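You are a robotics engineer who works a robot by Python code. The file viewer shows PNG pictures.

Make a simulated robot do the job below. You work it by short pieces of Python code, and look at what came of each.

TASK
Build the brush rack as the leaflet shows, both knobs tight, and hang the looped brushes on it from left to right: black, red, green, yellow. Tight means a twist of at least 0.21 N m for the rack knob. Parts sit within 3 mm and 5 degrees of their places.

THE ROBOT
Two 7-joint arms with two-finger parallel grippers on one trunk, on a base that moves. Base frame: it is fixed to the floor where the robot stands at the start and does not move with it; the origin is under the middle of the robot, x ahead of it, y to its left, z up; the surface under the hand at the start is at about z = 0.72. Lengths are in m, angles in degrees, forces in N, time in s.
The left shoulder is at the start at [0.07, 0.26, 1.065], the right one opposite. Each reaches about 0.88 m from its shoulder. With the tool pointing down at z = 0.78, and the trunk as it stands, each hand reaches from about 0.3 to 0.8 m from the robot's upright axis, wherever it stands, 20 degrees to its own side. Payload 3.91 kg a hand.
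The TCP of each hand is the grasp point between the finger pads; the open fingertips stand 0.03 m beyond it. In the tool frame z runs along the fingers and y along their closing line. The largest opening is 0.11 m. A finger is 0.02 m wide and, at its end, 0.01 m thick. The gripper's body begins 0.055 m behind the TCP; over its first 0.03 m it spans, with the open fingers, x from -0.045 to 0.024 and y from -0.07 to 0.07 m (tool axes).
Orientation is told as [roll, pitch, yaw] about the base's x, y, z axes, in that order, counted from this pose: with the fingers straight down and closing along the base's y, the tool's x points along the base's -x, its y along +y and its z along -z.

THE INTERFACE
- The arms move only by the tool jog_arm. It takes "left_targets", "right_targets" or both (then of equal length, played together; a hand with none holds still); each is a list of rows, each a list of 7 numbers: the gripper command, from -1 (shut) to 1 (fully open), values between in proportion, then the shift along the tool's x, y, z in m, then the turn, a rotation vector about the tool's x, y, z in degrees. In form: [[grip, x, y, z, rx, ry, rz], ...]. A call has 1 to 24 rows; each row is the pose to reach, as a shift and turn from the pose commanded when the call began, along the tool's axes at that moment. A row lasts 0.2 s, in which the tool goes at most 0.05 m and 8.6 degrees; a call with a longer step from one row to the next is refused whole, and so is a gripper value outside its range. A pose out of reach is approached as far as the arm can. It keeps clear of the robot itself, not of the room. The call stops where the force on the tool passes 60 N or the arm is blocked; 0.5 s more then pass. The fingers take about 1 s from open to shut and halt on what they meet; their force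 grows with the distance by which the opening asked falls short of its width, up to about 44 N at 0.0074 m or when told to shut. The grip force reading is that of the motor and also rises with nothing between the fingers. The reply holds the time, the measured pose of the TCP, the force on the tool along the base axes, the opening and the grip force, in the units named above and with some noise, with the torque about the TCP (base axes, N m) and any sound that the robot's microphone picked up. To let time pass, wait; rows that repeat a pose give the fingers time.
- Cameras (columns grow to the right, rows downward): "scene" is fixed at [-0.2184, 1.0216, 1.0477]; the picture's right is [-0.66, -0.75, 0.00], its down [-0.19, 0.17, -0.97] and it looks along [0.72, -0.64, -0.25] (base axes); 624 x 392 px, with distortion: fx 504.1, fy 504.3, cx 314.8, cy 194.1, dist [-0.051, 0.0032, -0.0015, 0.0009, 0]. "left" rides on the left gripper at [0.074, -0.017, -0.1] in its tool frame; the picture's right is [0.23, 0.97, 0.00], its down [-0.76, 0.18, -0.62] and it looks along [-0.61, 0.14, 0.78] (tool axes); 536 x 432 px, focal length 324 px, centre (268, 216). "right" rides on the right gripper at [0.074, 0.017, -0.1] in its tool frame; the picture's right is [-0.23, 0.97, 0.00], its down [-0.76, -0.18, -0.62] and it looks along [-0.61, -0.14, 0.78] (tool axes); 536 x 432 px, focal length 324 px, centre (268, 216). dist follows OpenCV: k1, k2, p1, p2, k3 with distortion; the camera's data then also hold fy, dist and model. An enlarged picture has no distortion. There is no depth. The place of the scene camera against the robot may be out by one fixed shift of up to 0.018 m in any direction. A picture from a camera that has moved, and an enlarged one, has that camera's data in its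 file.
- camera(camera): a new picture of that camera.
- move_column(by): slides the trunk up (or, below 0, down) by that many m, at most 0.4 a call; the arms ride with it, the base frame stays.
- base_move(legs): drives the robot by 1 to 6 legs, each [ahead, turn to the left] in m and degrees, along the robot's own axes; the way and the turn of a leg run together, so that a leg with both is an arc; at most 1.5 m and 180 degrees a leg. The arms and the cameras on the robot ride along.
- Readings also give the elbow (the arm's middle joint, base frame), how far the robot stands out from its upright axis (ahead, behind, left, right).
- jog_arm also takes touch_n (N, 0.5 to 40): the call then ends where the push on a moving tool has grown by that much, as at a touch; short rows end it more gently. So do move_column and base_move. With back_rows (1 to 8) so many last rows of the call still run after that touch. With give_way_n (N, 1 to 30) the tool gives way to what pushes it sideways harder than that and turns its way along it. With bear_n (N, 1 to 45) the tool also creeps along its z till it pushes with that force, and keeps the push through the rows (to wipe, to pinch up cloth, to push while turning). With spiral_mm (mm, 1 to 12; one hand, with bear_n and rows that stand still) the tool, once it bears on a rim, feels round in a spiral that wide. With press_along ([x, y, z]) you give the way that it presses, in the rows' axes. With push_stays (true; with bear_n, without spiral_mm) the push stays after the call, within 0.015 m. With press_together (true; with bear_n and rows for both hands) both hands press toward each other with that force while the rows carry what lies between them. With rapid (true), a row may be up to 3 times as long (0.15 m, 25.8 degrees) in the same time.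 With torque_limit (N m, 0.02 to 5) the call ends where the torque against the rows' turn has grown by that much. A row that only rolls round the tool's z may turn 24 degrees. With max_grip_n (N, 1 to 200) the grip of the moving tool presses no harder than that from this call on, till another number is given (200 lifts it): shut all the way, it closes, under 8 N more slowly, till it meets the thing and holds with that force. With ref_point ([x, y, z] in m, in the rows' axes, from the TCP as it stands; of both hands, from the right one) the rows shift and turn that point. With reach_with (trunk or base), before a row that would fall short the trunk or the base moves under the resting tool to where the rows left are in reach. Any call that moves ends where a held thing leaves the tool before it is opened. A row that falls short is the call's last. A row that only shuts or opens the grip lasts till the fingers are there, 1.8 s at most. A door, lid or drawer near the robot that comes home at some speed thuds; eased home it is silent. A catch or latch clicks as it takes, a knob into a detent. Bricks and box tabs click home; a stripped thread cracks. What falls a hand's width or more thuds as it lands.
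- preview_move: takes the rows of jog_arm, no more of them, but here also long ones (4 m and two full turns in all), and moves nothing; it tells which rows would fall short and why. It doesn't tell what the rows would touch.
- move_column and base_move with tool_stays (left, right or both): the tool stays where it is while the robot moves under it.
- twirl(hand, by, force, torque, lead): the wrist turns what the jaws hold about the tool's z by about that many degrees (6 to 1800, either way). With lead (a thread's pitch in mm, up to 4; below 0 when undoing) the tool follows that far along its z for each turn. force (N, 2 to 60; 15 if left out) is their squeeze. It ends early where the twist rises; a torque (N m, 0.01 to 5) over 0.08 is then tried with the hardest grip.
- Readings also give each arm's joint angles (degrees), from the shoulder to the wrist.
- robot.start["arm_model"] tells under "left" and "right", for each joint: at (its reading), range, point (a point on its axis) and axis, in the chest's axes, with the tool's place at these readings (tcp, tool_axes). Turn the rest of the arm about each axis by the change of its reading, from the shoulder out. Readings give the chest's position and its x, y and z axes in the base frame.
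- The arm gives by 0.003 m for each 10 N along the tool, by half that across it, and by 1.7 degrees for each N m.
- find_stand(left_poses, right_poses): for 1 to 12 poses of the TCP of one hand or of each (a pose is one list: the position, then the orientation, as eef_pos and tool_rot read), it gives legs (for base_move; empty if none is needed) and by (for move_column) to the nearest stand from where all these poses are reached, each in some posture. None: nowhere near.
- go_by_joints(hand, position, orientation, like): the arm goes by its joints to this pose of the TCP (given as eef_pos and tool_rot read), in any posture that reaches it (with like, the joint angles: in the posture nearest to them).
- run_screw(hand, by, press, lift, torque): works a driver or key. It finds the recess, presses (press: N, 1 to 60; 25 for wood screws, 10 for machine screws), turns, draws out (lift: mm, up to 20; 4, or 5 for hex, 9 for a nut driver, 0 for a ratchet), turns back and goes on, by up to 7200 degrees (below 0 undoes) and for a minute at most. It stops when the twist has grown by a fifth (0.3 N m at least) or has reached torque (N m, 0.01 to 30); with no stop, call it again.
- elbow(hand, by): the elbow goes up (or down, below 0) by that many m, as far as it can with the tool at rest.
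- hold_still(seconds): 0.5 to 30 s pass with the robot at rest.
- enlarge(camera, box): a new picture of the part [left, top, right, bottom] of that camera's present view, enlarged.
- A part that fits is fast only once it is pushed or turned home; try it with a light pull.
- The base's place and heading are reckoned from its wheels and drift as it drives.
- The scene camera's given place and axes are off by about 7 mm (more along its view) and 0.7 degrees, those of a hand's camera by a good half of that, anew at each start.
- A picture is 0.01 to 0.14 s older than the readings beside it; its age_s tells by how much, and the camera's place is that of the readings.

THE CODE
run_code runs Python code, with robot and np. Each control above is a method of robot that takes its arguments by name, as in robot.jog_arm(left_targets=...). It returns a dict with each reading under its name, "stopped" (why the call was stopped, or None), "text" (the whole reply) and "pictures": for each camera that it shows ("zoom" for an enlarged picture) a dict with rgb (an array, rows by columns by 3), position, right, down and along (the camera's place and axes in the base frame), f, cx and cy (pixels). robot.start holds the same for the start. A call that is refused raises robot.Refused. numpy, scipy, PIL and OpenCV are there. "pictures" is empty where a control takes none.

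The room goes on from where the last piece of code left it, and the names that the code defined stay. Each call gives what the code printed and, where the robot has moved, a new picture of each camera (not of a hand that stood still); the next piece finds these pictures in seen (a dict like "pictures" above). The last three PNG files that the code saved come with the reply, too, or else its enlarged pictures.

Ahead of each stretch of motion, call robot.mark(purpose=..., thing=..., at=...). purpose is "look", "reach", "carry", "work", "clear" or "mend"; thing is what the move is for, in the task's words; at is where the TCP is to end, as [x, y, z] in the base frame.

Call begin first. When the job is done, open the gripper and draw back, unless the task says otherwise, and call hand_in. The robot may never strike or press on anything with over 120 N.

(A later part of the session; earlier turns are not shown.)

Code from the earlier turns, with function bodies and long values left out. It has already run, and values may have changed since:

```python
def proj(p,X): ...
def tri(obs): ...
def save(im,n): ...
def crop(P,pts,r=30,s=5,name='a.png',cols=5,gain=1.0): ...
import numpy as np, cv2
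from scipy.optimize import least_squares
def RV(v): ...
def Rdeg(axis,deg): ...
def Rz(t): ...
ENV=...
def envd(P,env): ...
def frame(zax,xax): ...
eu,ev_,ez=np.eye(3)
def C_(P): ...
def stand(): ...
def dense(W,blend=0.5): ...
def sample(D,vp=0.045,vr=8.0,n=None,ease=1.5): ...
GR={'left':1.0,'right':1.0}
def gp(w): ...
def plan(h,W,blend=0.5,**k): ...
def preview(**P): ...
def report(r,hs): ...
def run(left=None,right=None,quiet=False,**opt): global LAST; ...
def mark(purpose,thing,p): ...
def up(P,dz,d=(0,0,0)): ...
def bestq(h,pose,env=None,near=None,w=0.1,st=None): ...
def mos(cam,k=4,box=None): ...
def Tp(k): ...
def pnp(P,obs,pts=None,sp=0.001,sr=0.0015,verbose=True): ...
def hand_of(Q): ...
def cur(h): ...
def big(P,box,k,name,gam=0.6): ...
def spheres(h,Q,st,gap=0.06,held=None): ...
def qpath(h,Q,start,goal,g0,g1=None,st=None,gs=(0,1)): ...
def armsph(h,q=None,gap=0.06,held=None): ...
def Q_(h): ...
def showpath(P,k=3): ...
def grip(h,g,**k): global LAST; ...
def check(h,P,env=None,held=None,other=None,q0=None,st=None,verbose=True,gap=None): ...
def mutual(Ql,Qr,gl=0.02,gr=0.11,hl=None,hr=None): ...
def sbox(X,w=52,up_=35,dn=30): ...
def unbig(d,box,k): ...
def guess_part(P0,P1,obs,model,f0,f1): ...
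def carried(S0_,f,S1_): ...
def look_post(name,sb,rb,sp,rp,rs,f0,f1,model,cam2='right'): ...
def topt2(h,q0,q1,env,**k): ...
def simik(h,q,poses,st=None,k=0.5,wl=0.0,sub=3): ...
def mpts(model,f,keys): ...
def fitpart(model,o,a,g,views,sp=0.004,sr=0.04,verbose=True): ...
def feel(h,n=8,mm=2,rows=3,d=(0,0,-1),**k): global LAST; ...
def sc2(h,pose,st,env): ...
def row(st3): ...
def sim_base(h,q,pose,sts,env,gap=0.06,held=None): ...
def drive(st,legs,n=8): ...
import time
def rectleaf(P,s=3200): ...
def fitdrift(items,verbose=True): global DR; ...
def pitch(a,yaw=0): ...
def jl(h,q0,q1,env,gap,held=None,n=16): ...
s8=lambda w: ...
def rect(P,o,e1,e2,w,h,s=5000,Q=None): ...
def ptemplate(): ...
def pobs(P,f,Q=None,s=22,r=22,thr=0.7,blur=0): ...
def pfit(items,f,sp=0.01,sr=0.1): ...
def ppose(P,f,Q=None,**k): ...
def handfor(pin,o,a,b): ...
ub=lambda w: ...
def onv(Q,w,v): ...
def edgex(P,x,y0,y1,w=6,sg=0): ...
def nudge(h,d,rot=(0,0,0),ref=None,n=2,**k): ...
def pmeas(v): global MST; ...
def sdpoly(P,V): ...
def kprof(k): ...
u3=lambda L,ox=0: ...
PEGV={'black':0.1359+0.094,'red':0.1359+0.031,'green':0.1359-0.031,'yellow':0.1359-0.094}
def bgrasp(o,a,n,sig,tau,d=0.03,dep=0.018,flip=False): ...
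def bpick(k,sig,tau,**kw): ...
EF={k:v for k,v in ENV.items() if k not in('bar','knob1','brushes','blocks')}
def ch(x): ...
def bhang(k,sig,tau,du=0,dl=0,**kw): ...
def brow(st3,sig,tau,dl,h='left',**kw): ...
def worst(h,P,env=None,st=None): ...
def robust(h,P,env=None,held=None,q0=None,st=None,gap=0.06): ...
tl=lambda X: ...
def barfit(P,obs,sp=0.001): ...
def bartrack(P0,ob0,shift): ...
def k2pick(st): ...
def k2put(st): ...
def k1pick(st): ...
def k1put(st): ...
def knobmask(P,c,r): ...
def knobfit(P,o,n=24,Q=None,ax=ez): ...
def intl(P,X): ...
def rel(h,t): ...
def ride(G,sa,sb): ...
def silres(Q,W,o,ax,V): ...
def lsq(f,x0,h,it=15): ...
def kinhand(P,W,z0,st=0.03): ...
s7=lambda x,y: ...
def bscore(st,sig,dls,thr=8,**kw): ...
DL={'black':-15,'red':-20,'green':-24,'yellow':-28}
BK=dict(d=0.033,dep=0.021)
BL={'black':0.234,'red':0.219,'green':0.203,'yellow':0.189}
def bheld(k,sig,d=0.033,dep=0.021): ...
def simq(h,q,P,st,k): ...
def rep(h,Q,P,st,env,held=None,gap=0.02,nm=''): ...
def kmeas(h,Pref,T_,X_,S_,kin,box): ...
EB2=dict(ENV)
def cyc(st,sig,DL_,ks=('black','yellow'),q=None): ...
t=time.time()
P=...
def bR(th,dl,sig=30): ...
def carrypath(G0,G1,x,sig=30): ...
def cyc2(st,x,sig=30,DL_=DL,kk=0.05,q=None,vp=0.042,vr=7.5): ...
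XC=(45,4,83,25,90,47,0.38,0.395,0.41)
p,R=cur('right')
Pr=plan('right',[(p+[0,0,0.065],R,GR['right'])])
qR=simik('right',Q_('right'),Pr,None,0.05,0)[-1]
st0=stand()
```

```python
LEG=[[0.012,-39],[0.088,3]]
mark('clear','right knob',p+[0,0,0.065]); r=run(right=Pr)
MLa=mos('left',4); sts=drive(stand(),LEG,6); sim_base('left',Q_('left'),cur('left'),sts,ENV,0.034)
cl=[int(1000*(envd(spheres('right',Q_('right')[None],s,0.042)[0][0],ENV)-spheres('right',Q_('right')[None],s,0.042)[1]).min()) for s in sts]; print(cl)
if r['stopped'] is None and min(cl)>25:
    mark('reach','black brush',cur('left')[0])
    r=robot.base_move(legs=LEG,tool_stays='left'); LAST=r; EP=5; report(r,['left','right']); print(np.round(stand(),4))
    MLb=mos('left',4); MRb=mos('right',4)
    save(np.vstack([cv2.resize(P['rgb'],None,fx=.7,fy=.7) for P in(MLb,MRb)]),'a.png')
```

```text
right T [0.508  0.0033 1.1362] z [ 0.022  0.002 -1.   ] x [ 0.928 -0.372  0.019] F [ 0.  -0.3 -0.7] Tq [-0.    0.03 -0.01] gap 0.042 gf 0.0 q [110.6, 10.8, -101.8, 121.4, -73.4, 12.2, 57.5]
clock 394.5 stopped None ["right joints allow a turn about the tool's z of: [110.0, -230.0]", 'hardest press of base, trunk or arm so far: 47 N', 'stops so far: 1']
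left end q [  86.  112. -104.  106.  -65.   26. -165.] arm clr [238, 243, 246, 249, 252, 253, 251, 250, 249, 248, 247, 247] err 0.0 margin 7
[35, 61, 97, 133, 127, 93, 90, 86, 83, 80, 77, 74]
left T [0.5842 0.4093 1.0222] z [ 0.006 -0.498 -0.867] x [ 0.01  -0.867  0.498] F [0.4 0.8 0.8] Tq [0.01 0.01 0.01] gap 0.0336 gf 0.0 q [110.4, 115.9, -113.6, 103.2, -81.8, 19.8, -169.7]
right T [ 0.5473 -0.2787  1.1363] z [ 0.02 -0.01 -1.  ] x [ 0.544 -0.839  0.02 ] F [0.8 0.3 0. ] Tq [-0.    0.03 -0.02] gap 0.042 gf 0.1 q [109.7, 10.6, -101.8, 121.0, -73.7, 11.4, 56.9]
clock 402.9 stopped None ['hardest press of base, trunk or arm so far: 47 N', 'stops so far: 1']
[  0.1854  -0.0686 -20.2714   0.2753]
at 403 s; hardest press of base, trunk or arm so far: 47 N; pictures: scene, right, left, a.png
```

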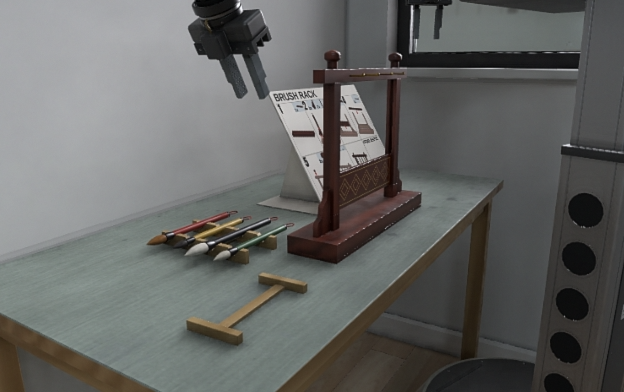

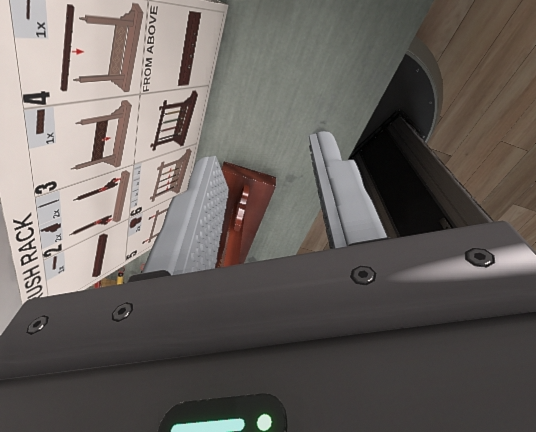

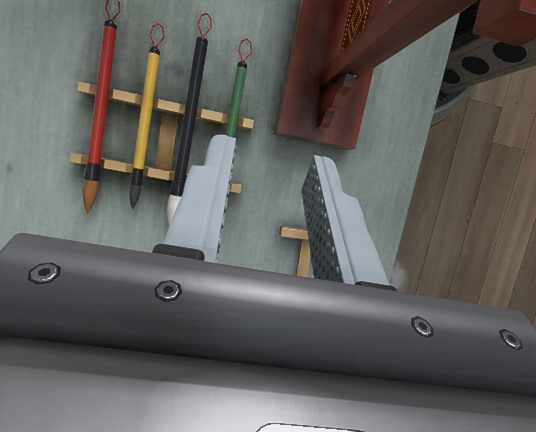

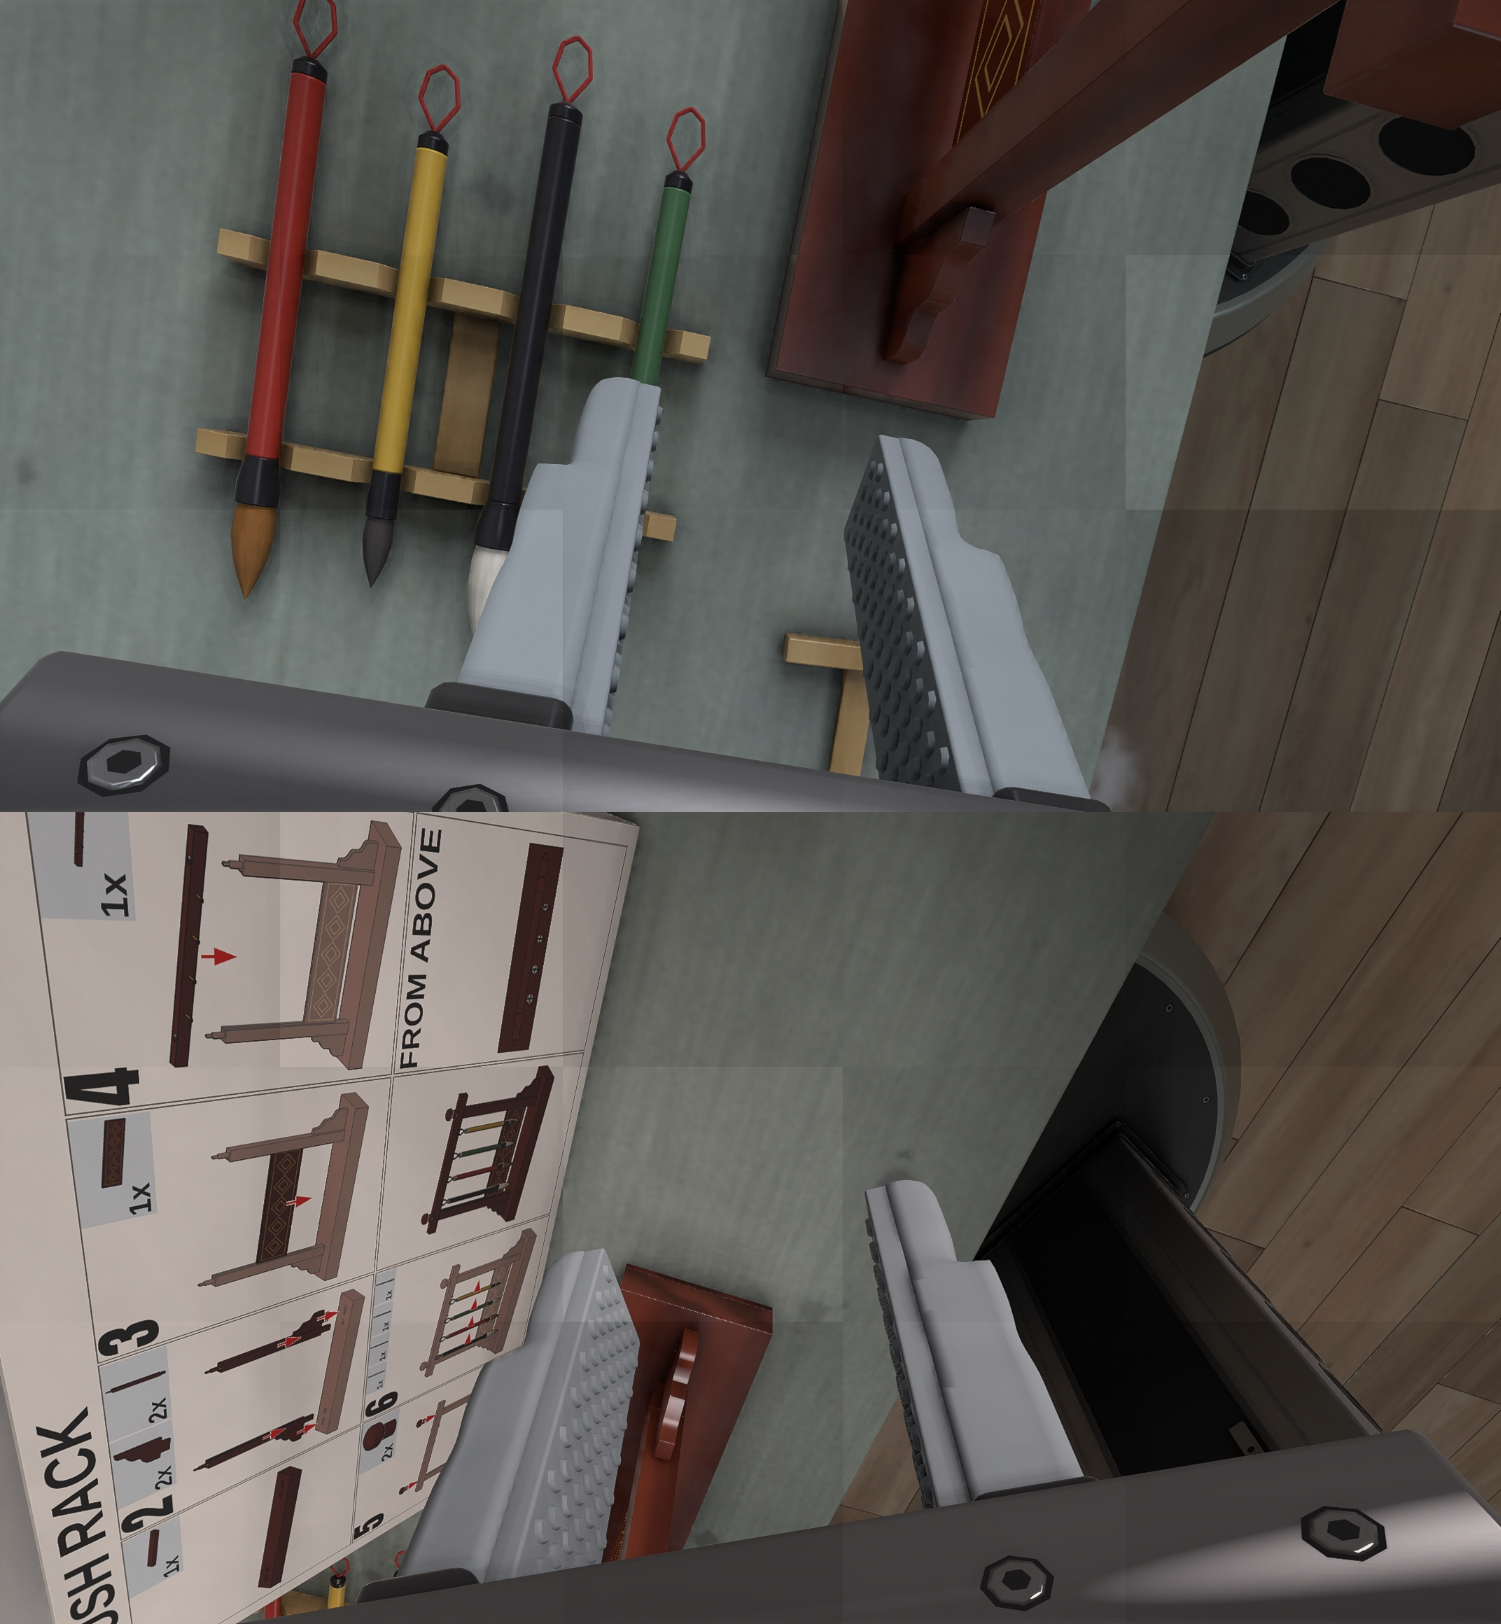

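```python
oL={k:s7(*v) for k,v in dict(FL=(774,376),NL=(995,418),r6=(710,337),r5=(707,361),r2=(676,516),r1=(673,540),rT=(245,600),yT=(371,588)).items()}
oR={k:s7(*v) for k,v in dict(NR=(772,522),NRb=(772,496),FRb=(628,452),lfR=(638,14)).items()}
fitdrift([(MLb,[Tp(k) for k in oL],list(oL.values())),(MRb,[Tp(k) for k in oR],list(oR.values()))])
Qb=pnp(MLb,oL)
ML33=mos('left',6,[90,0,270,90]); save((255*(cv2.resize(ML33['rgb'],None,fx=1.6,fy=1.6,interpolation=cv2.INTER_CUBIC)/255)**0.7).astype(np.uint8),'a.png')
A=rect(MLb,[0.69,0.27,0.739],-ev_,eu,0.12,0.19,7000,Qb); save((255*(A/255)**0.7).astype(np.uint8),'b.png')
MB=mos('scene',6,[210,200,300,240]); big(MB,[0,0,540,240],3,'c.png')
```

```text
left n 8 rms 2.83 max 8.6 noise [ 0.4 -0.4 -0.1  0.6  0.5  0.2]
right n 4 rms 0.94 max 2.2 noise [-0.5  0.3  0.2 -0.7 -1.5  0.1]
drift [-2.3346 -0.0929 -4.2807] sd [0.72 0.86 1.1 ] stand [  0.1802  -0.072  -21.2138   0.2753]
pnp shift mm [-0.4311 -0.628   0.0686] deg [0.0212 0.0163 0.0069] res [8.6 1.6 0.4 0.7 6.3 2.5 0.1 1.4]
at 403 s; hardest press of base, trunk or arm so far: 47 N; pictures: a.png, b.png, c.png
```

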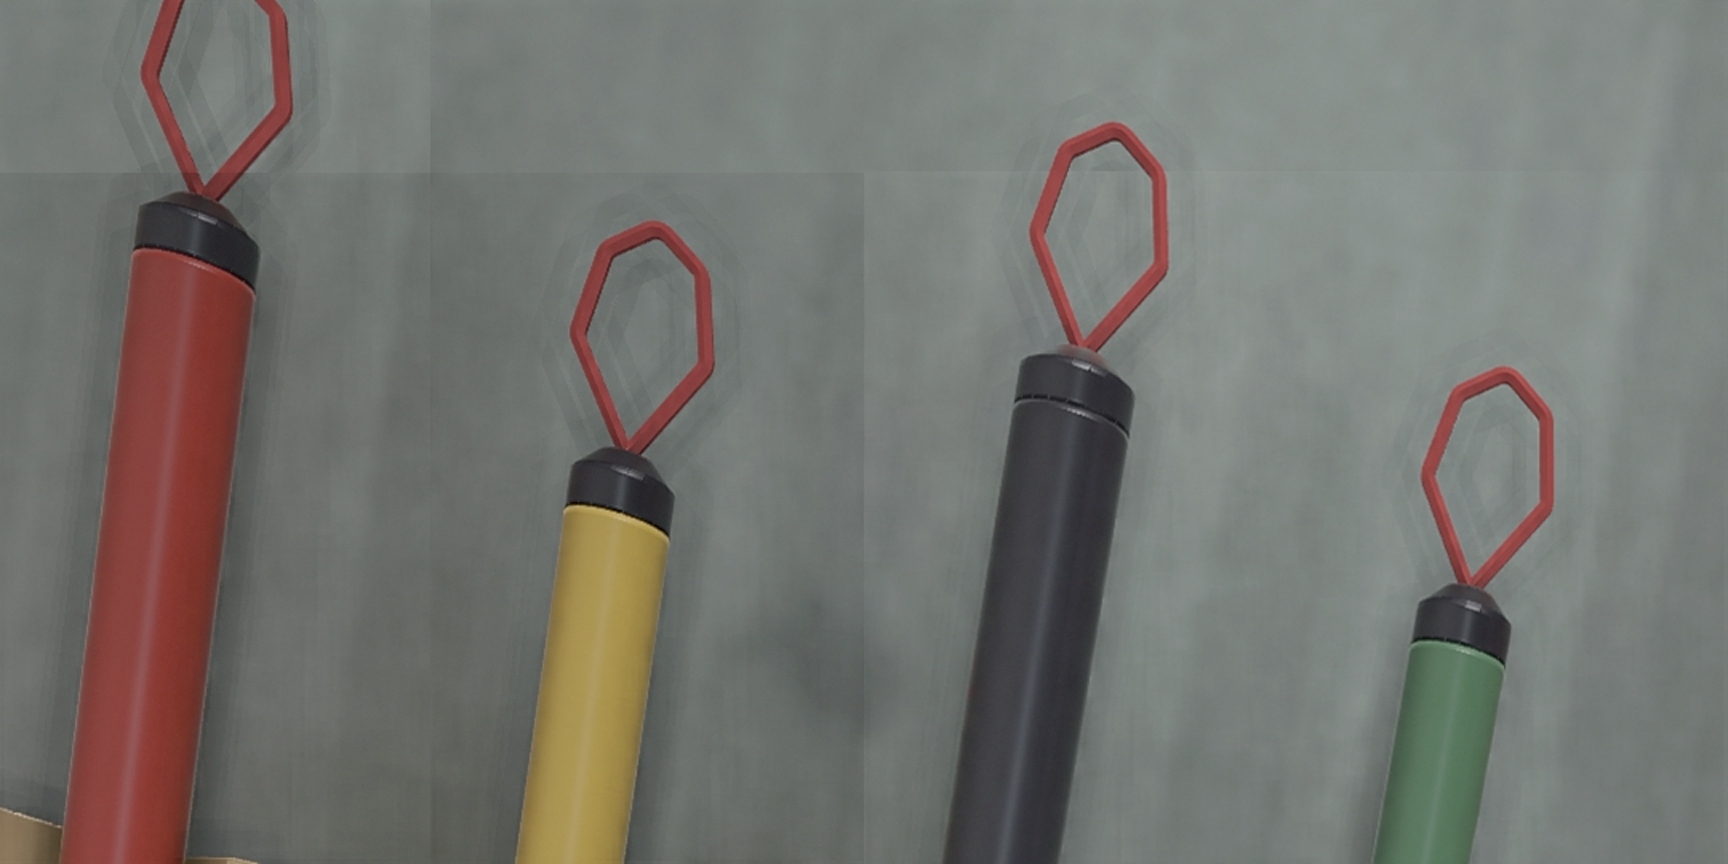

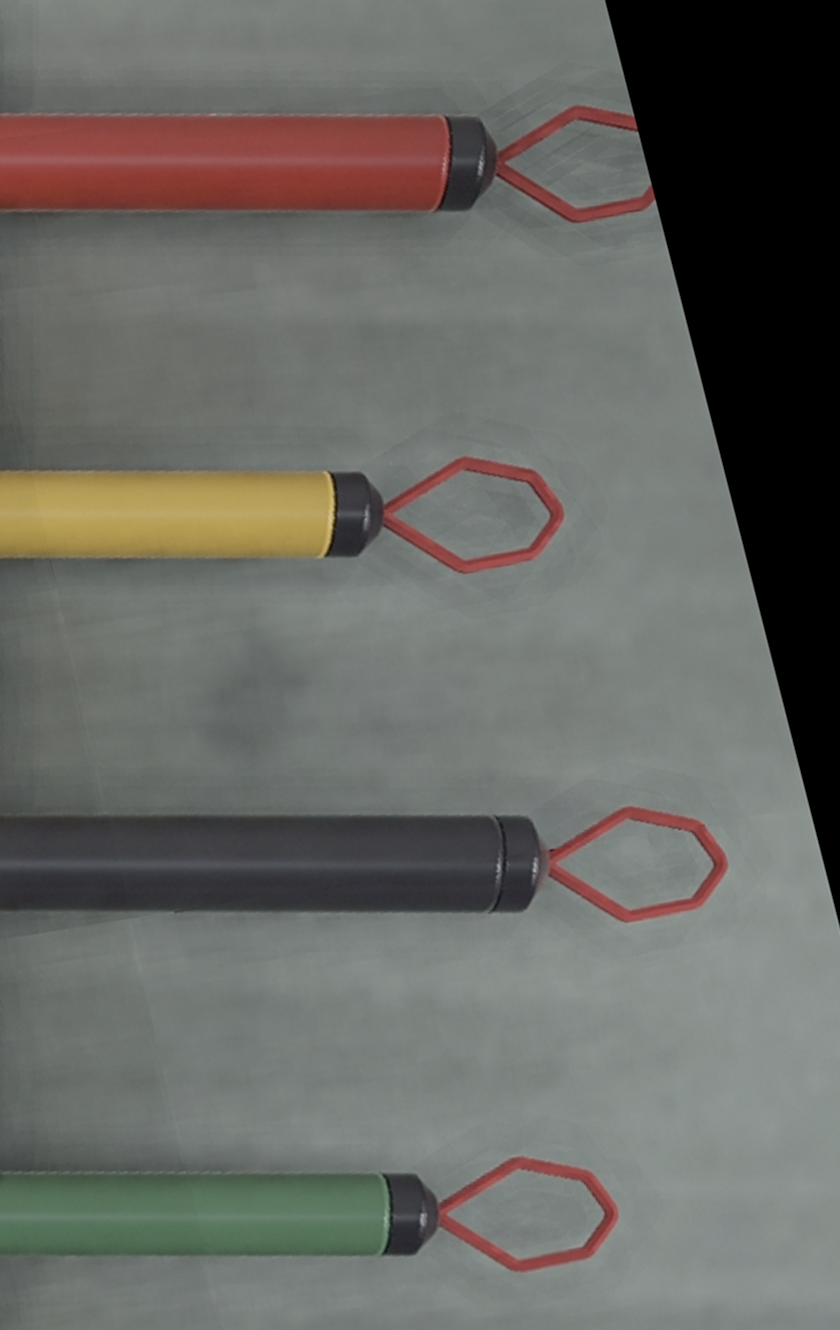

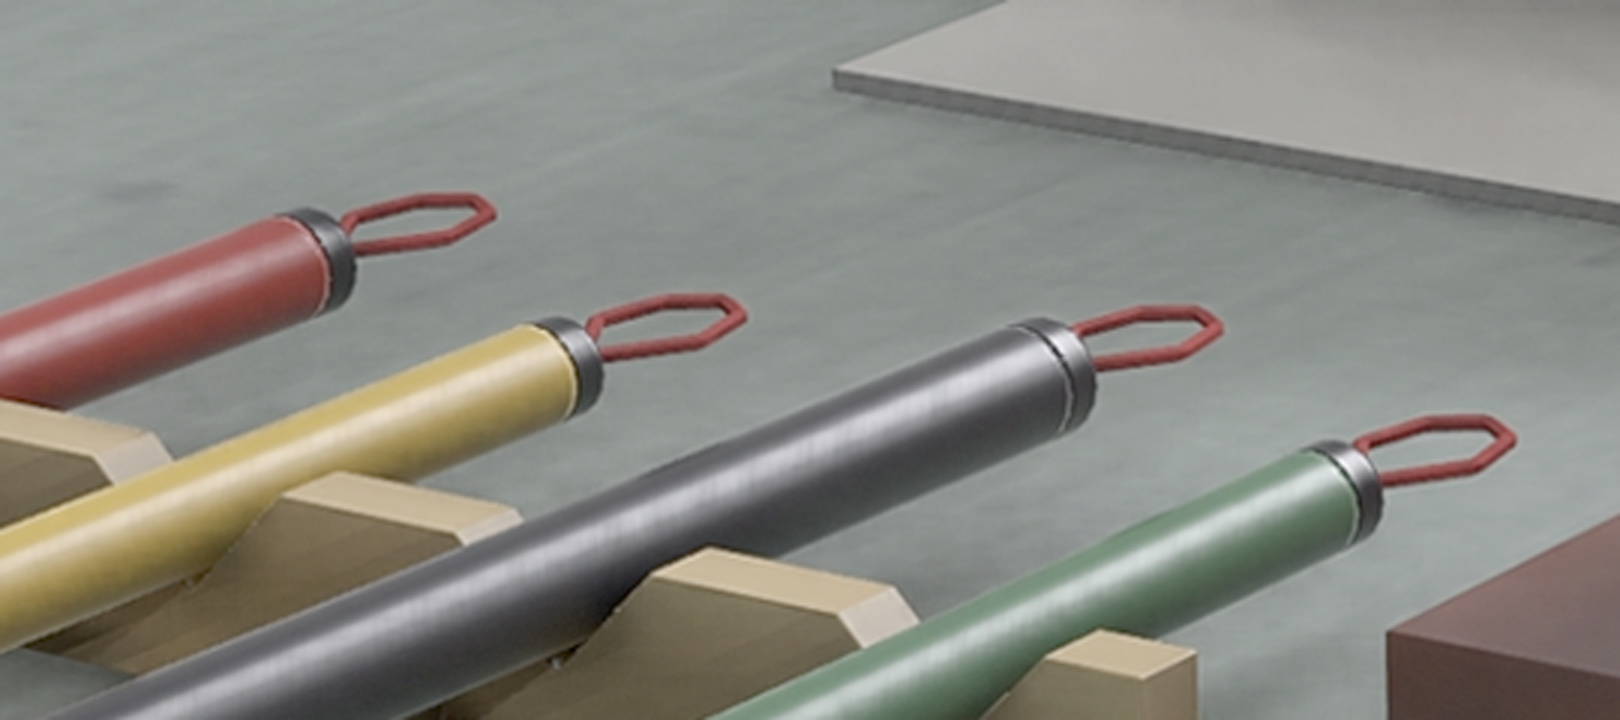

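```python
oL.pop('FL'); oL.pop('r2'); fitdrift([(MLb,[Tp(k) for k in oL],list(oL.values())),(MRb,[Tp(k) for k in oR],list(oR.values()))]); Qb=pnp(MLb,oL)
Qs=C_(MB); LM={'b':(0,0),'w1':(0.0115,0.0075),'s1':(0.021,0.0055),'ap':(0.0246,0),'s2':(0.021,-0.0055),'w2':(0.0115,-0.0075)}
rp={'red':(497,163),'yellow':(384,514),'black':(548,863),'green':(440,1214)}; sa={'red':(474,198),'yellow':(724,299),'black':(1200,311),'green':(1493,421)}; BO={}
for k in PEGV:
    X=np.array([0.69+(665-rp[k][1])/7000,0.27-(rp[k][0]-420)/7000,0.739]); w=proj(Qb,X-ev_*0.0246); ap,e=tri([(Qb,*w),(Qs,*u3([sa[k]])[0])]); tip=Tp({'black':'kT','red':'rT','green':'gT','yellow':'yT'}[k]); a=(ap-tip)/np.linalg.norm(ap-tip)
    BO[k]=(ap-a*0.0246,a); BL[k]=np.linalg.norm(ap-tip)-0.0246; print(k,BO[k][0].round(4),a.round(4),np.round(e,4),BL[k].round(4))
def bpick(k,sig=30,tau=0,**kw): return bgrasp(BO[k][0],BO[k][1],frame(BO[k][1],-ez)[:,0],sig,tau,**{**BK,**kw})
EBN={k:v for k,v in ENV.items() if k!='brushes'}
G0=bpick('black'); print(G0[0]); pre=(G0[0]+[0,0.004,0.045],G0[1])
P=plan('left',[(G0[0]+[-0.01,0.04,0.16],G0[1],gp(0.032)),(*pre,gp(0.030))]); Q,_,_=check('left',P); robust('left',P); preview(left=P)
check('left',sample(dense([(*pre,gp(0.03)),(*G0,gp(0.03))])),EBN,q0=Q[-1])
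```

```text
left n 6 rms 0.92 max 2.5 noise [ 0.4 -0.5  0.2  0.7  0.6  0.2]
right n 4 rms 0.93 max 2.1 noise [-0.5  0.3  0.2 -0.7 -1.4  0.1]
drift [-2.3151  0.0578 -4.4323] sd [0.72 0.86 1.1 ] stand [  0.1803  -0.0719 -21.2224   0.2753]
pnp shift mm [-0.4179 -0.6053 -0.3111] deg [0.0252 0.0187 0.0093] res [0.7 0.6 0.9 2.5 0.4 1.2]
black [0.6615 0.2516 0.7395] [ 0.0001 -0.9999 -0.0115] [0.0003 0.0003] 0.2365
red [0.7615 0.2591 0.7395] [ 0.0004 -1.     -0.0033] [0.0001 0.0001] 0.2212
green [0.6113 0.2668 0.7387] [-0.0006 -1.     -0.0051] [0.0003 0.0003] 0.2066
yellow [0.7114 0.275  0.739 ] [-0.     -1.     -0.0003] [0.0002 0.0002] 0.1906
[0.6615 0.2949 0.7582]
check left rows 8 end q [  61.   74. -131.   85.   -4.   21. -143.] margin 4 (j7)
   arm [226, 220, 195, 169, 145, 124, 112, 109]
   hand [98, 80, 72, 74, 90, 86, 83, 82]
   fing [75, 86, 98, 102, 106, 74, 40, 27]
   k 0.05 arm min 0.109 end [  68.   72. -142.   85.    2.   21. -140.] margin [53. 32.  3. 41.  5. 94.  3.]
   k 0.5 arm min 0.109 end [  61.   74. -131.   85.   -4.   21. -143.] margin [63. 33.  5. 41.  8. 94.  4.]
   k 1.5 arm min 0.109 end [  49.   76. -112.   85.  -12.   20. -148.] margin [72. 34. 25. 40. 15. 92.  5.]
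preview: every row is in reach
check left rows 3 end q [  50.   68. -124.   77.   -0.   23. -142.] margin 18 (j3)
   arm [106, 93, 89]
   hand [80, 70, 62]
   fing [45, 20, 10]
at 403 s; hardest press of base, trunk or arm so far: 47 N; pictures: scene
```

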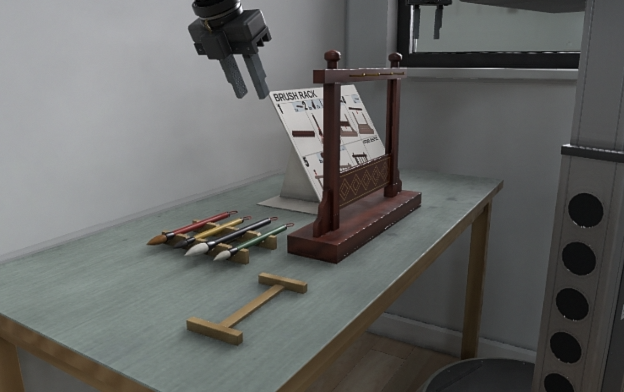

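```python
def loopobs(P,Q,f,srch=0.003,base=True):
    """f=(o,a,b): loop's foot, axis toward the apex, side direction; returns model points, pixels, pixel normals"""
    o,a,b=f; I=cv2.GaussianBlur(P['rgb'].astype(np.float32),(0,0),0.8); red=(I[...,0]-0.5*(I[...,1]+I[...,2]))/(I.sum(-1)/3+25); V=np.array(list(LM.values())); out=[]
    for i in range(6):
        A,B=V[i],V[(i+1)%6]
        for t in(0.25,0.42,0.58,0.75):
            if (i==0 and t<0.4) or (i==5 and t>0.6): continue
            m=A+(B-A)*t; d=(B-A)/np.linalg.norm(B-A); X=o+a*m[0]+b*m[1]; w=proj(Q,X); tg=proj(Q,X+(a*d[0]+b*d[1])*0.001)-w; n=np.array([-tg[1],tg[0]])/np.linalg.norm(tg)
            px=P['f']/np.linalg.norm(X-Q['position']); s=np.arange(-srch*px,srch*px,0.25); pts=(w+s[:,None]*n).astype(np.float32); v=cv2.remap(red,pts[None,:,0],pts[None,:,1],cv2.INTER_LINEAR,borderValue=0)[0]
            hw=max(int(0.0008*px/0.25),2); ker=np.r_[-np.ones(hw//2+1)/(hw//2+1)/2,np.zeros(2),np.ones(2*hw-3)/(2*hw-3),np.zeros(2),-np.ones(hw//2+1)/(hw//2+1)/2]; c=np.convolve(v,ker,'same'); c[:len(ker)//2]=c[-len(ker)//2:]=0; j=c.argmax()
            if c[j]>0.12: out.append((m,w+s[j]*n,n))
    return out
def loopfit(P,f,Q=None,sp=(0.003,0.003,0.003),sr=(0.1,0.02,0.02),srch=0.006,name=None):
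    Q=Q or C_(P); o,a,b=f; nn=np.cross(a,b); B_=np.c_[a,b,nn]; x=np.zeros(6)
    def fr(x): R=RV(B_@x[3:]); return o+B_@x[:3],R@a,R@b
    for it,sr_ in enumerate((srch,0.004,0.003)):
        ob=loopobs(P,Q,fr(x),sr_); M_=np.array([v[0] for v in ob]); W_=np.array([v[1] for v in ob]); N_=np.array([v[2] for v in ob])
        def res(x): oo,aa,bb=fr(x); return np.r_[((proj(Q,oo+M_[:,:1]*aa+M_[:,1:]*bb)-W_)*N_).sum(1)/1.5,x[:3]/sp,x[3:]/sr]
        s=least_squares(res,x,x_scale=[.001]*3+[.02]*3,loss='soft_l1'); x=s.x
    g=fr(x); print('loop n',len(ob),'rms px %.2f'%(np.sqrt((s.fun[:-6]**2).mean())*1.5),'shift mm',(x[:3]*1000).round(2),'rot deg',np.degrees(x[3:]).round(1))
    if name:
        I=(255*(P['rgb']/255)**0.7).astype(np.uint8).copy(); w=proj(Q,np.array([g[0]+g[1]*m[0]+g[2]*m[1] for m in LM.values()])); cv2.polylines(I,[np.round(w*16).astype(np.int32)],True,(0,255,0),1,cv2.LINE_AA,4); save(I,name)
    return g
def bframe(k): o,a=BO[k]; return o,a,np.cross(ez,a)/np.linalg.norm(np.cross(ez,a))
pre=up(G0,0.03,(0,0.003,0))
P=plan('left',[(G0[0]+[-0.01,0.04,0.16],G0[1],gp(0.032)),(*pre,gp(0.030))],vp=0.04)
mark('reach','black brush',G0[0]); r=run(left=P)
PB=mos('left',4,[150,0,400,230]); fB=loopfit(PB,bframe('black'),sp=(0.003,0.003,0.0007),name='a.png')
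```

```text
left T [0.6621 0.2959 0.7887] z [-0.006 -0.493 -0.87 ] x [ 0.001 -0.87   0.493] F [ 0.1 -0.6  0.7] Tq [0.01 0.04 0.02] gap 0.0305 gf 0.0 q [55.4, 72.0, -125.1, 82.4, -4.6, 21.5, -143.9]
clock 405.5 stopped None ["left joints allow a turn about the tool's z of: [30.0, -330.0]", 'hardest press of base, trunk or arm so far: 47 N', 'stops so far: 1']
loop n 22 rms px 0.99 shift mm [-0.6   0.08  0.71] rot deg [ 3.3 -5.4  0.2]
at 406 s; hardest press of base, trunk or arm so far: 47 N; pictures: scene, left, a.png
```

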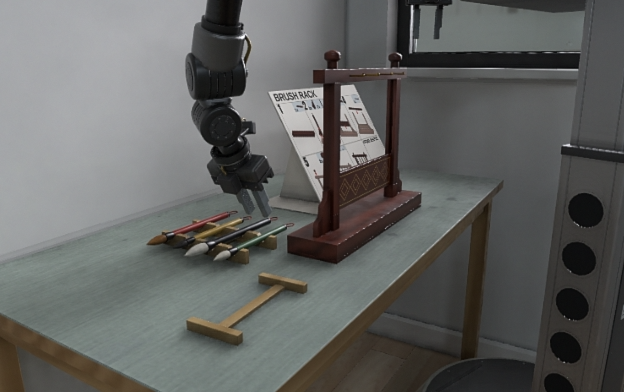

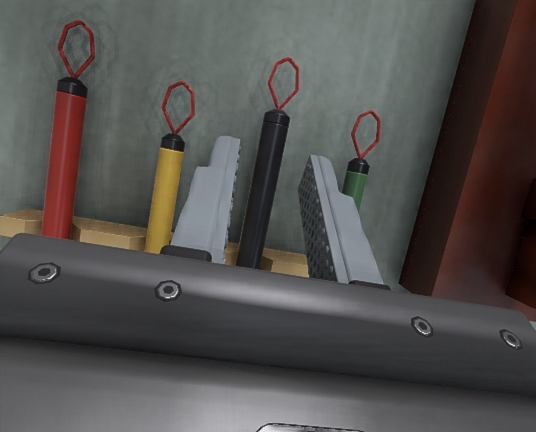

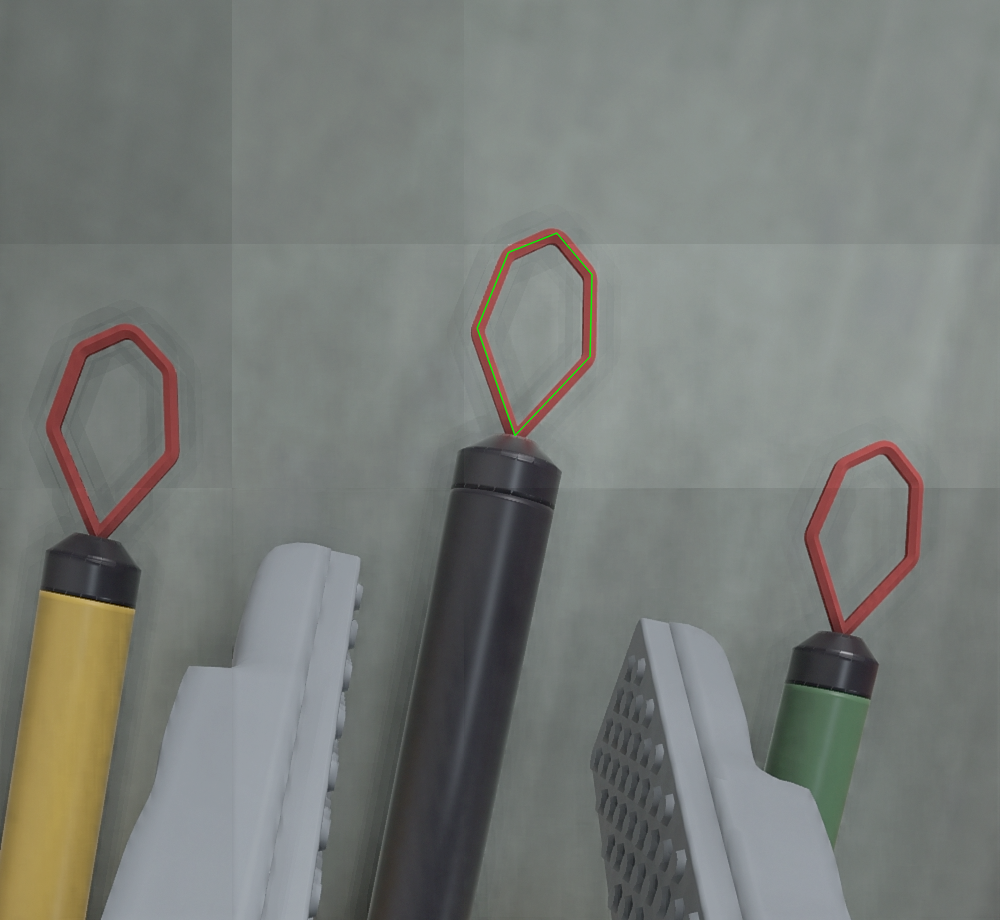

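```python
LM={'b':(0,0),'w1':(0.0116,0.0075),'s1':(0.0213,0.0055),'ap':(0.025,0),'s2':(0.0213,-0.0055),'w2':(0.0116,-0.0075)}
def grasp_brush(k,PB):
    f=loopfit(PB,bframe(k),sp=(0.003,0.003,0.0004),sr=(0.05,0.002,0.01)); G=bpick(k); G=(G[0]+(f[0]-BO[k][0])*[1,1,0],G[1])
    ph,Rh=hand_of(C_(PB)); p,R=cur('left'); G=(G[0]+(p-ph)*[1,1,0],G[1])
    r=run(left=plan('left',[(*G,gp(0.028))],vp=0.018)); e=(cur('left')[0]-G[0])*1000; print('err',e.round(1))
    if r['stopped'] or abs(e[0])>3 or abs(e[2])>3: return None
    r=grip('left',-1); P=mos('left',5,[200,20,380,200]); Q=C_(P); f=loopfit(P,bframe(k),sp=(0.003,0.003,0.001),sr=(0.05,0.004,0.01),name='a.png'); p,R=hand_of(Q)
    bin_=(R.T@(f[0]-p),R.T@f[1],R.T@f[2]); print('in hand',(bin_[0]*1000).round(1),bin_[1].round(3),bin_[2].round(3)); return bin_
BIN=grasp_brush('black',PB)
```

```text
loop n 22 rms px 1.50 shift mm [-0.18 -0.07  0.31] rot deg [ 0.1 -0.   0. ]
left T [0.6605 0.2953 0.7575] z [ 0.006 -0.49  -0.872] x [ 0.    -0.872  0.49 ] F [-0.5  0.  -0.2] Tq [ 0.02 -0.02  0.04] gap 0.0282 gf 0.1 q [49.4, 67.7, -123.9, 76.6, 0.6, 22.1, -142.0]
clock 406.6 stopped None ["left joints allow a turn about the tool's z of: [40.0, -340.0]", 'hardest press of base, trunk or arm so far: 47 N', 'stops so far: 1']
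err [-0.   0.6 -0.7]
left T [0.66   0.295  0.7579] z [ 0.006 -0.489 -0.872] x [ 0.    -0.872  0.489] F [0.7 0.6 1. ] Tq [-0.03 -0.02 -0.07] gap 0.0123 gf 44.1 q [49.5, 67.8, -123.9, 76.8, 0.5, 22.0, -142.1]
clock 407.5 stopped None ["left joints allow a turn about the tool's z of: [40.0, -340.0]", 'hardest press of base, trunk or arm so far: 47 N', 'stops so far: 1']
loop n 22 rms px 1.44 shift mm [-1.36 -0.61  4.18] rot deg [ 3.5 -0.1 -0.2]
in hand [30.  -0.5 33.1] [0.868 0.007 0.497] [ 0.034 -0.998 -0.046]
at 408 s; hardest press of base, trunk or arm so far: 47 N; pictures: scene, left, a.png
```

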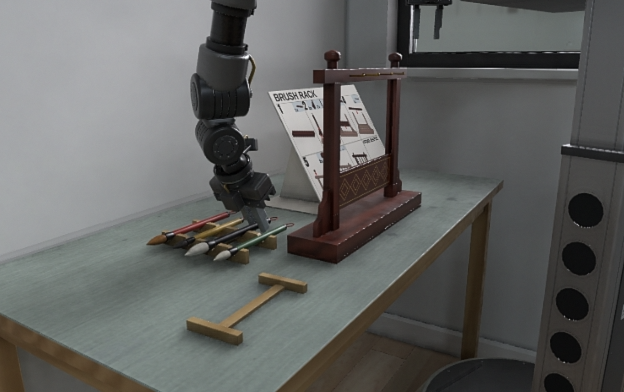

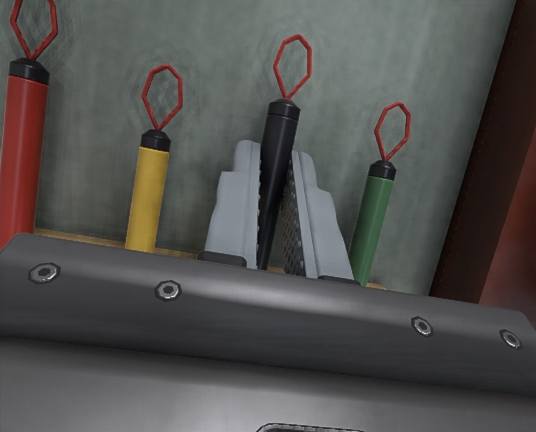

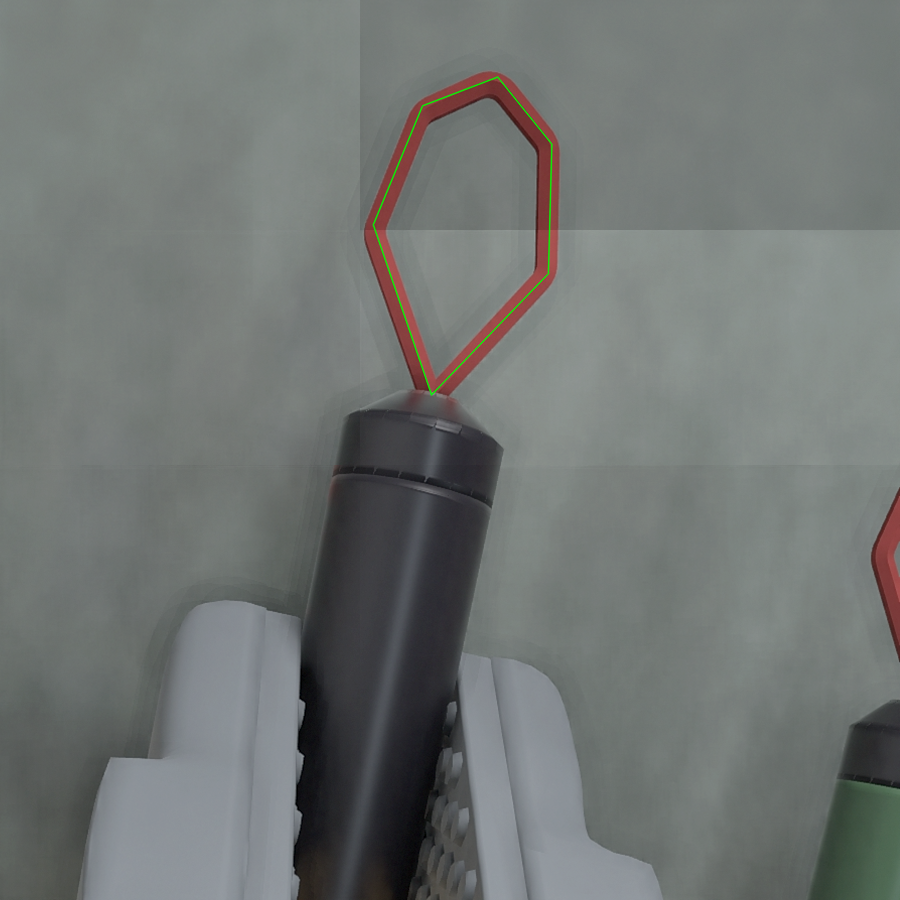

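```python
def inhand(k):
    P=mos('left',5,[200,20,380,200]); Q=C_(P); p,R=hand_of(Q); o,a,b=bframe(k); o=o+[0,0,p[2]-cur('left')[0][2]]
    f=loopfit(P,(o,a,b),sp=(0.003,0.003,0.00005),sr=(0.01,0.001,0.005)); bin_=(R.T@(f[0]-p),R.T@f[1],R.T@f[2]); print('in hand',(bin_[0]*1000).round(1),bin_[1].round(3),bin_[2].round(3)); return bin_
BIN=inhand('black')
MP=mos('scene',6,[340,55,420,95]); Qs=C_(MP); I=MP['rgb'].astype(np.float32); gold=(I[...,1]-I[...,2])/(I.sum(-1)/3+20); BALL={}
for k,v in zip(PEGV,(0.2285,0.1664,0.1044,0.0424)): BALL[k]=np.array([0.4708,v,1.026])
crop(MP,[proj(Qs,BALL[k]) for k in BALL],r=18,s=9,name='a.png',cols=4,gain=1.4)
def hangpose(k,bin_,du,dl,h=0.014,dv=0):
    a=ez; b=Rz(np.radians(dl))@(-ev_); Rb=np.c_[bin_[1],bin_[2],np.cross(bin_[1],bin_[2])]
    b=b*np.sign((frame(eu,ez)@bin_[2])@b); R=np.c_[a,b,np.cross(a,b)]@Rb.T; return BALL[k]+[du,dv,0]-R@(bin_[0]+bin_[1]*h),R
G1=hangpose('black',BIN,-0.016,-12); print(G1[0].round(4),G1[1][:,2].round(2))
def carry(G0,G1,x=XC):
    th1,y1,th2,y2,th3,y3,v1,v2,u3=x
    return [(G0[0]+[0,0.01,0.075],G0[1],-1),(np.array([0.60,v1,0.93]),bR(th1,y1),-1),(np.array([0.47,v2,0.98]),bR(th2,y2),-1),(np.array([u3,max(G1[0][1]+0.06,0.22),0.975]),bR(th3,y3),-1),(*G1,-1)]
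def bR(th,dl,sig=30): return Rz(np.radians(dl))@Rdeg(eu,-th)@bgrasp(np.zeros(3),-ev_,-ez,sig,0)[1]
for x in(XC,(45,4,83,22,90,44,0.385,0.405,0.40)):
    P=plan('left',carry(cur('left'),G1,x),vp=0.04,vr=7); Q,d,m=check('left',P,held=bheld('black',30),gap=0.013,other=armsph('right',gap=0.042))
    for kk in(0.05,1.5): rep('left',simq('left',Q_('left'),P,stand(),kk),P,stand(),ENV,bheld('black',30))
    preview(left=P)
```

```text
loop n 22 rms px 2.99 shift mm [ 0.34 -1.17  0.01] rot deg [-0. -0.  0.]
in hand [29.4  0.1 37.6] [0.867 0.003 0.499] [ 0.    -1.     0.006]
[0.4372 0.232  0.9678] [ 0.85 -0.17  0.5 ]
check left rows 23 end q [ -51.   13.  -13.   96.   68.   66. -130.] margin 7 (j5)
   arm [94, 110, 122, 134, 148, 163, 168, 149, 145, 153, 161, 161, 159, 158, 151, 150, 154, 160, 166, 171, 174, 174, 174]
   hand [65, 81, 85, 92, 102, 108, 110, 113, 117, 121, 124, 127, 130, 130, 128, 121, 114, 108, 101, 96, 92, 89, 89]
   fing [-5, 31, 65, 87, 99, 94, 89, 84, 79, 74, 70, 61, 53, 46, 42, 37, 43, 44, 43, 40, 34, 32, 32]
   held [-4, 30, 47, 47, 43, 38, 33, 30, 30, 38, 38, 27, 27, 28, 29, 33, 36, 37, 35, 25, 13, 4, 2]
   other [475, 490, 504, 512, 516, 516, 515, 516, 522, 529, 534, 536, 536, 536, 534, 532, 531, 530, 525, 512, 501, 491, 488]
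           end [-50, 15, -17, 95, 74, 64, -128] mg [13, 38, 23, 49, 6, 7, 25] err 0.000 arm 93 hand 65 rest 12 body 108 maxstep 38.0
           end [-52, 11, -11, 96, 64, 67, -132] mg [12, 34, 29, 48, 15, 10, 23] err 0.000 arm 93 hand 65 rest 12 body 106 maxstep 29.0
preview: every row is in reach
check left rows 24 end q [ -51.   12.  -12.   96.   67.   66. -131.] margin 6 (j6)
   arm [93, 109, 121, 134, 147, 163, 168, 152, 145, 151, 158, 165, 161, 162, 157, 154, 156, 162, 167, 172, 175, 176, 175, 174]
   hand [65, 81, 85, 92, 102, 110, 112, 116, 121, 126, 130, 134, 138, 139, 133, 129, 120, 115, 108, 103, 97, 93, 89, 89]
   fing [-6, 29, 63, 85, 100, 96, 92, 88, 84, 81, 78, 68, 62, 55, 51, 43, 46, 51, 51, 49, 42, 36, 33, 32]
   held [-5, 29, 46, 47, 44, 39, 35, 31, 29, 34, 42, 35, 34, 36, 36, 36, 39, 42, 42, 37, 25, 13, 4, 2]
   other [475, 489, 503, 511, 515, 516, 515, 515, 521, 528, 532, 534, 536, 536, 535, 534, 533, 532, 531, 521, 510, 500, 491, 488]
           end [-51, 14, -15, 95, 72, 65, -129] mg [12, 37, 23, 49, 8, 4, 25] err 0.000 arm 93 hand 65 rest 13 body 109 maxstep 38.0
           end [-52, 11, -11, 96, 64, 67, -132] mg [11, 34, 29, 48, 16, 7, 23] err 0.000 arm 92 hand 65 rest 13 body 106 maxstep 29.0
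preview: every row is in reach
at 408 s; hardest press of base, trunk or arm so far: 47 N; pictures: scene, a.png
```

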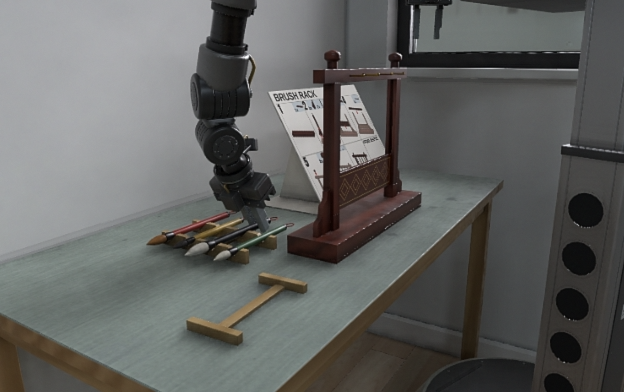

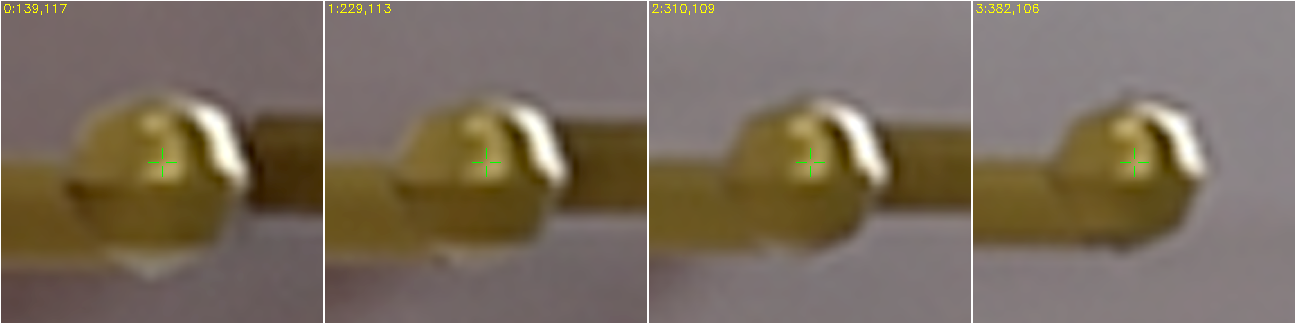

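```python
for k in BALL: BALL[k][0]=0.471; BALL[k][2]=1.0254
XC=(45,4,83,23,90,46,0.385,0.405,0.40); DL={'black':-12,'red':-18,'green':-23,'yellow':-27}
G1=hangpose('black',BIN,-0.020,DL['black']); P=plan('left',carry(cur('left'),G1,XC),vp=0.04,vr=7)
def aim(k,bin_,name='a.png'):
    P=mos('left',5,[180,0,400,180]); Q=C_(P); p,R=hand_of(Q); f=(p+R@bin_[0],R@bin_[1],R@bin_[2])
    I=(255*(P['rgb']/255)**0.7).astype(np.uint8).copy(); w=proj(Q,np.array([f[0]+f[1]*m[0]+f[2]*m[1] for m in LM.values()])); cv2.polylines(I,[np.round(w*16).astype(np.int32)],True,(0,255,0),1,cv2.LINE_AA,4)
    for X,c in((BALL[k],(0,255,255)),(BALL[k]+[0.026,0,-0.001],(255,255,0))): w=proj(Q,X); cv2.circle(I,(int(round(w[0])),int(round(w[1]))),int(P['f']*0.0028/np.linalg.norm(X-Q['position'])),c,1)
    save(I,name); print('ball px',proj(Q,BALL[k]).round(),'loop point - ball mm',((f[0]+f[1]*0.014-BALL[k])*1000).round(1),'axis',f[1].round(3)); return P
mark('carry','black brush',G1[0]+[0.032,0,-0.007]); r=run(left=P)
PA=aim('black',BIN); MH=mos('scene',5,[300,50,440,250]); save((255*(MH['rgb']/255)**0.7).astype(np.uint8),'b.png')
```

```text
left T [0.4333 0.2318 0.9669] z [ 0.846 -0.177  0.502] x [-0.492  0.102  0.865] F [-1.  -0.5 -0.5] Tq [0.02 0.02 0.02] gap 0.0122 gf 44.6 q [-51.1, 13.1, -14.3, 95.0, 70.9, 65.9, -128.8]
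clock 413.1 stopped None ["left joints allow a turn about the tool's z of: [40.0, -330.0]", 'hardest press of base, trunk or arm so far: 47 N', 'stops so far: 1']
ball px [483. 355.] loop point - ball mm [-19.9  -0.7  -0.8] axis [-0.004 -0.004  1.   ]
at 413 s; hardest press of base, trunk or arm so far: 47 N; pictures: scene, left, a.png, b.png
```

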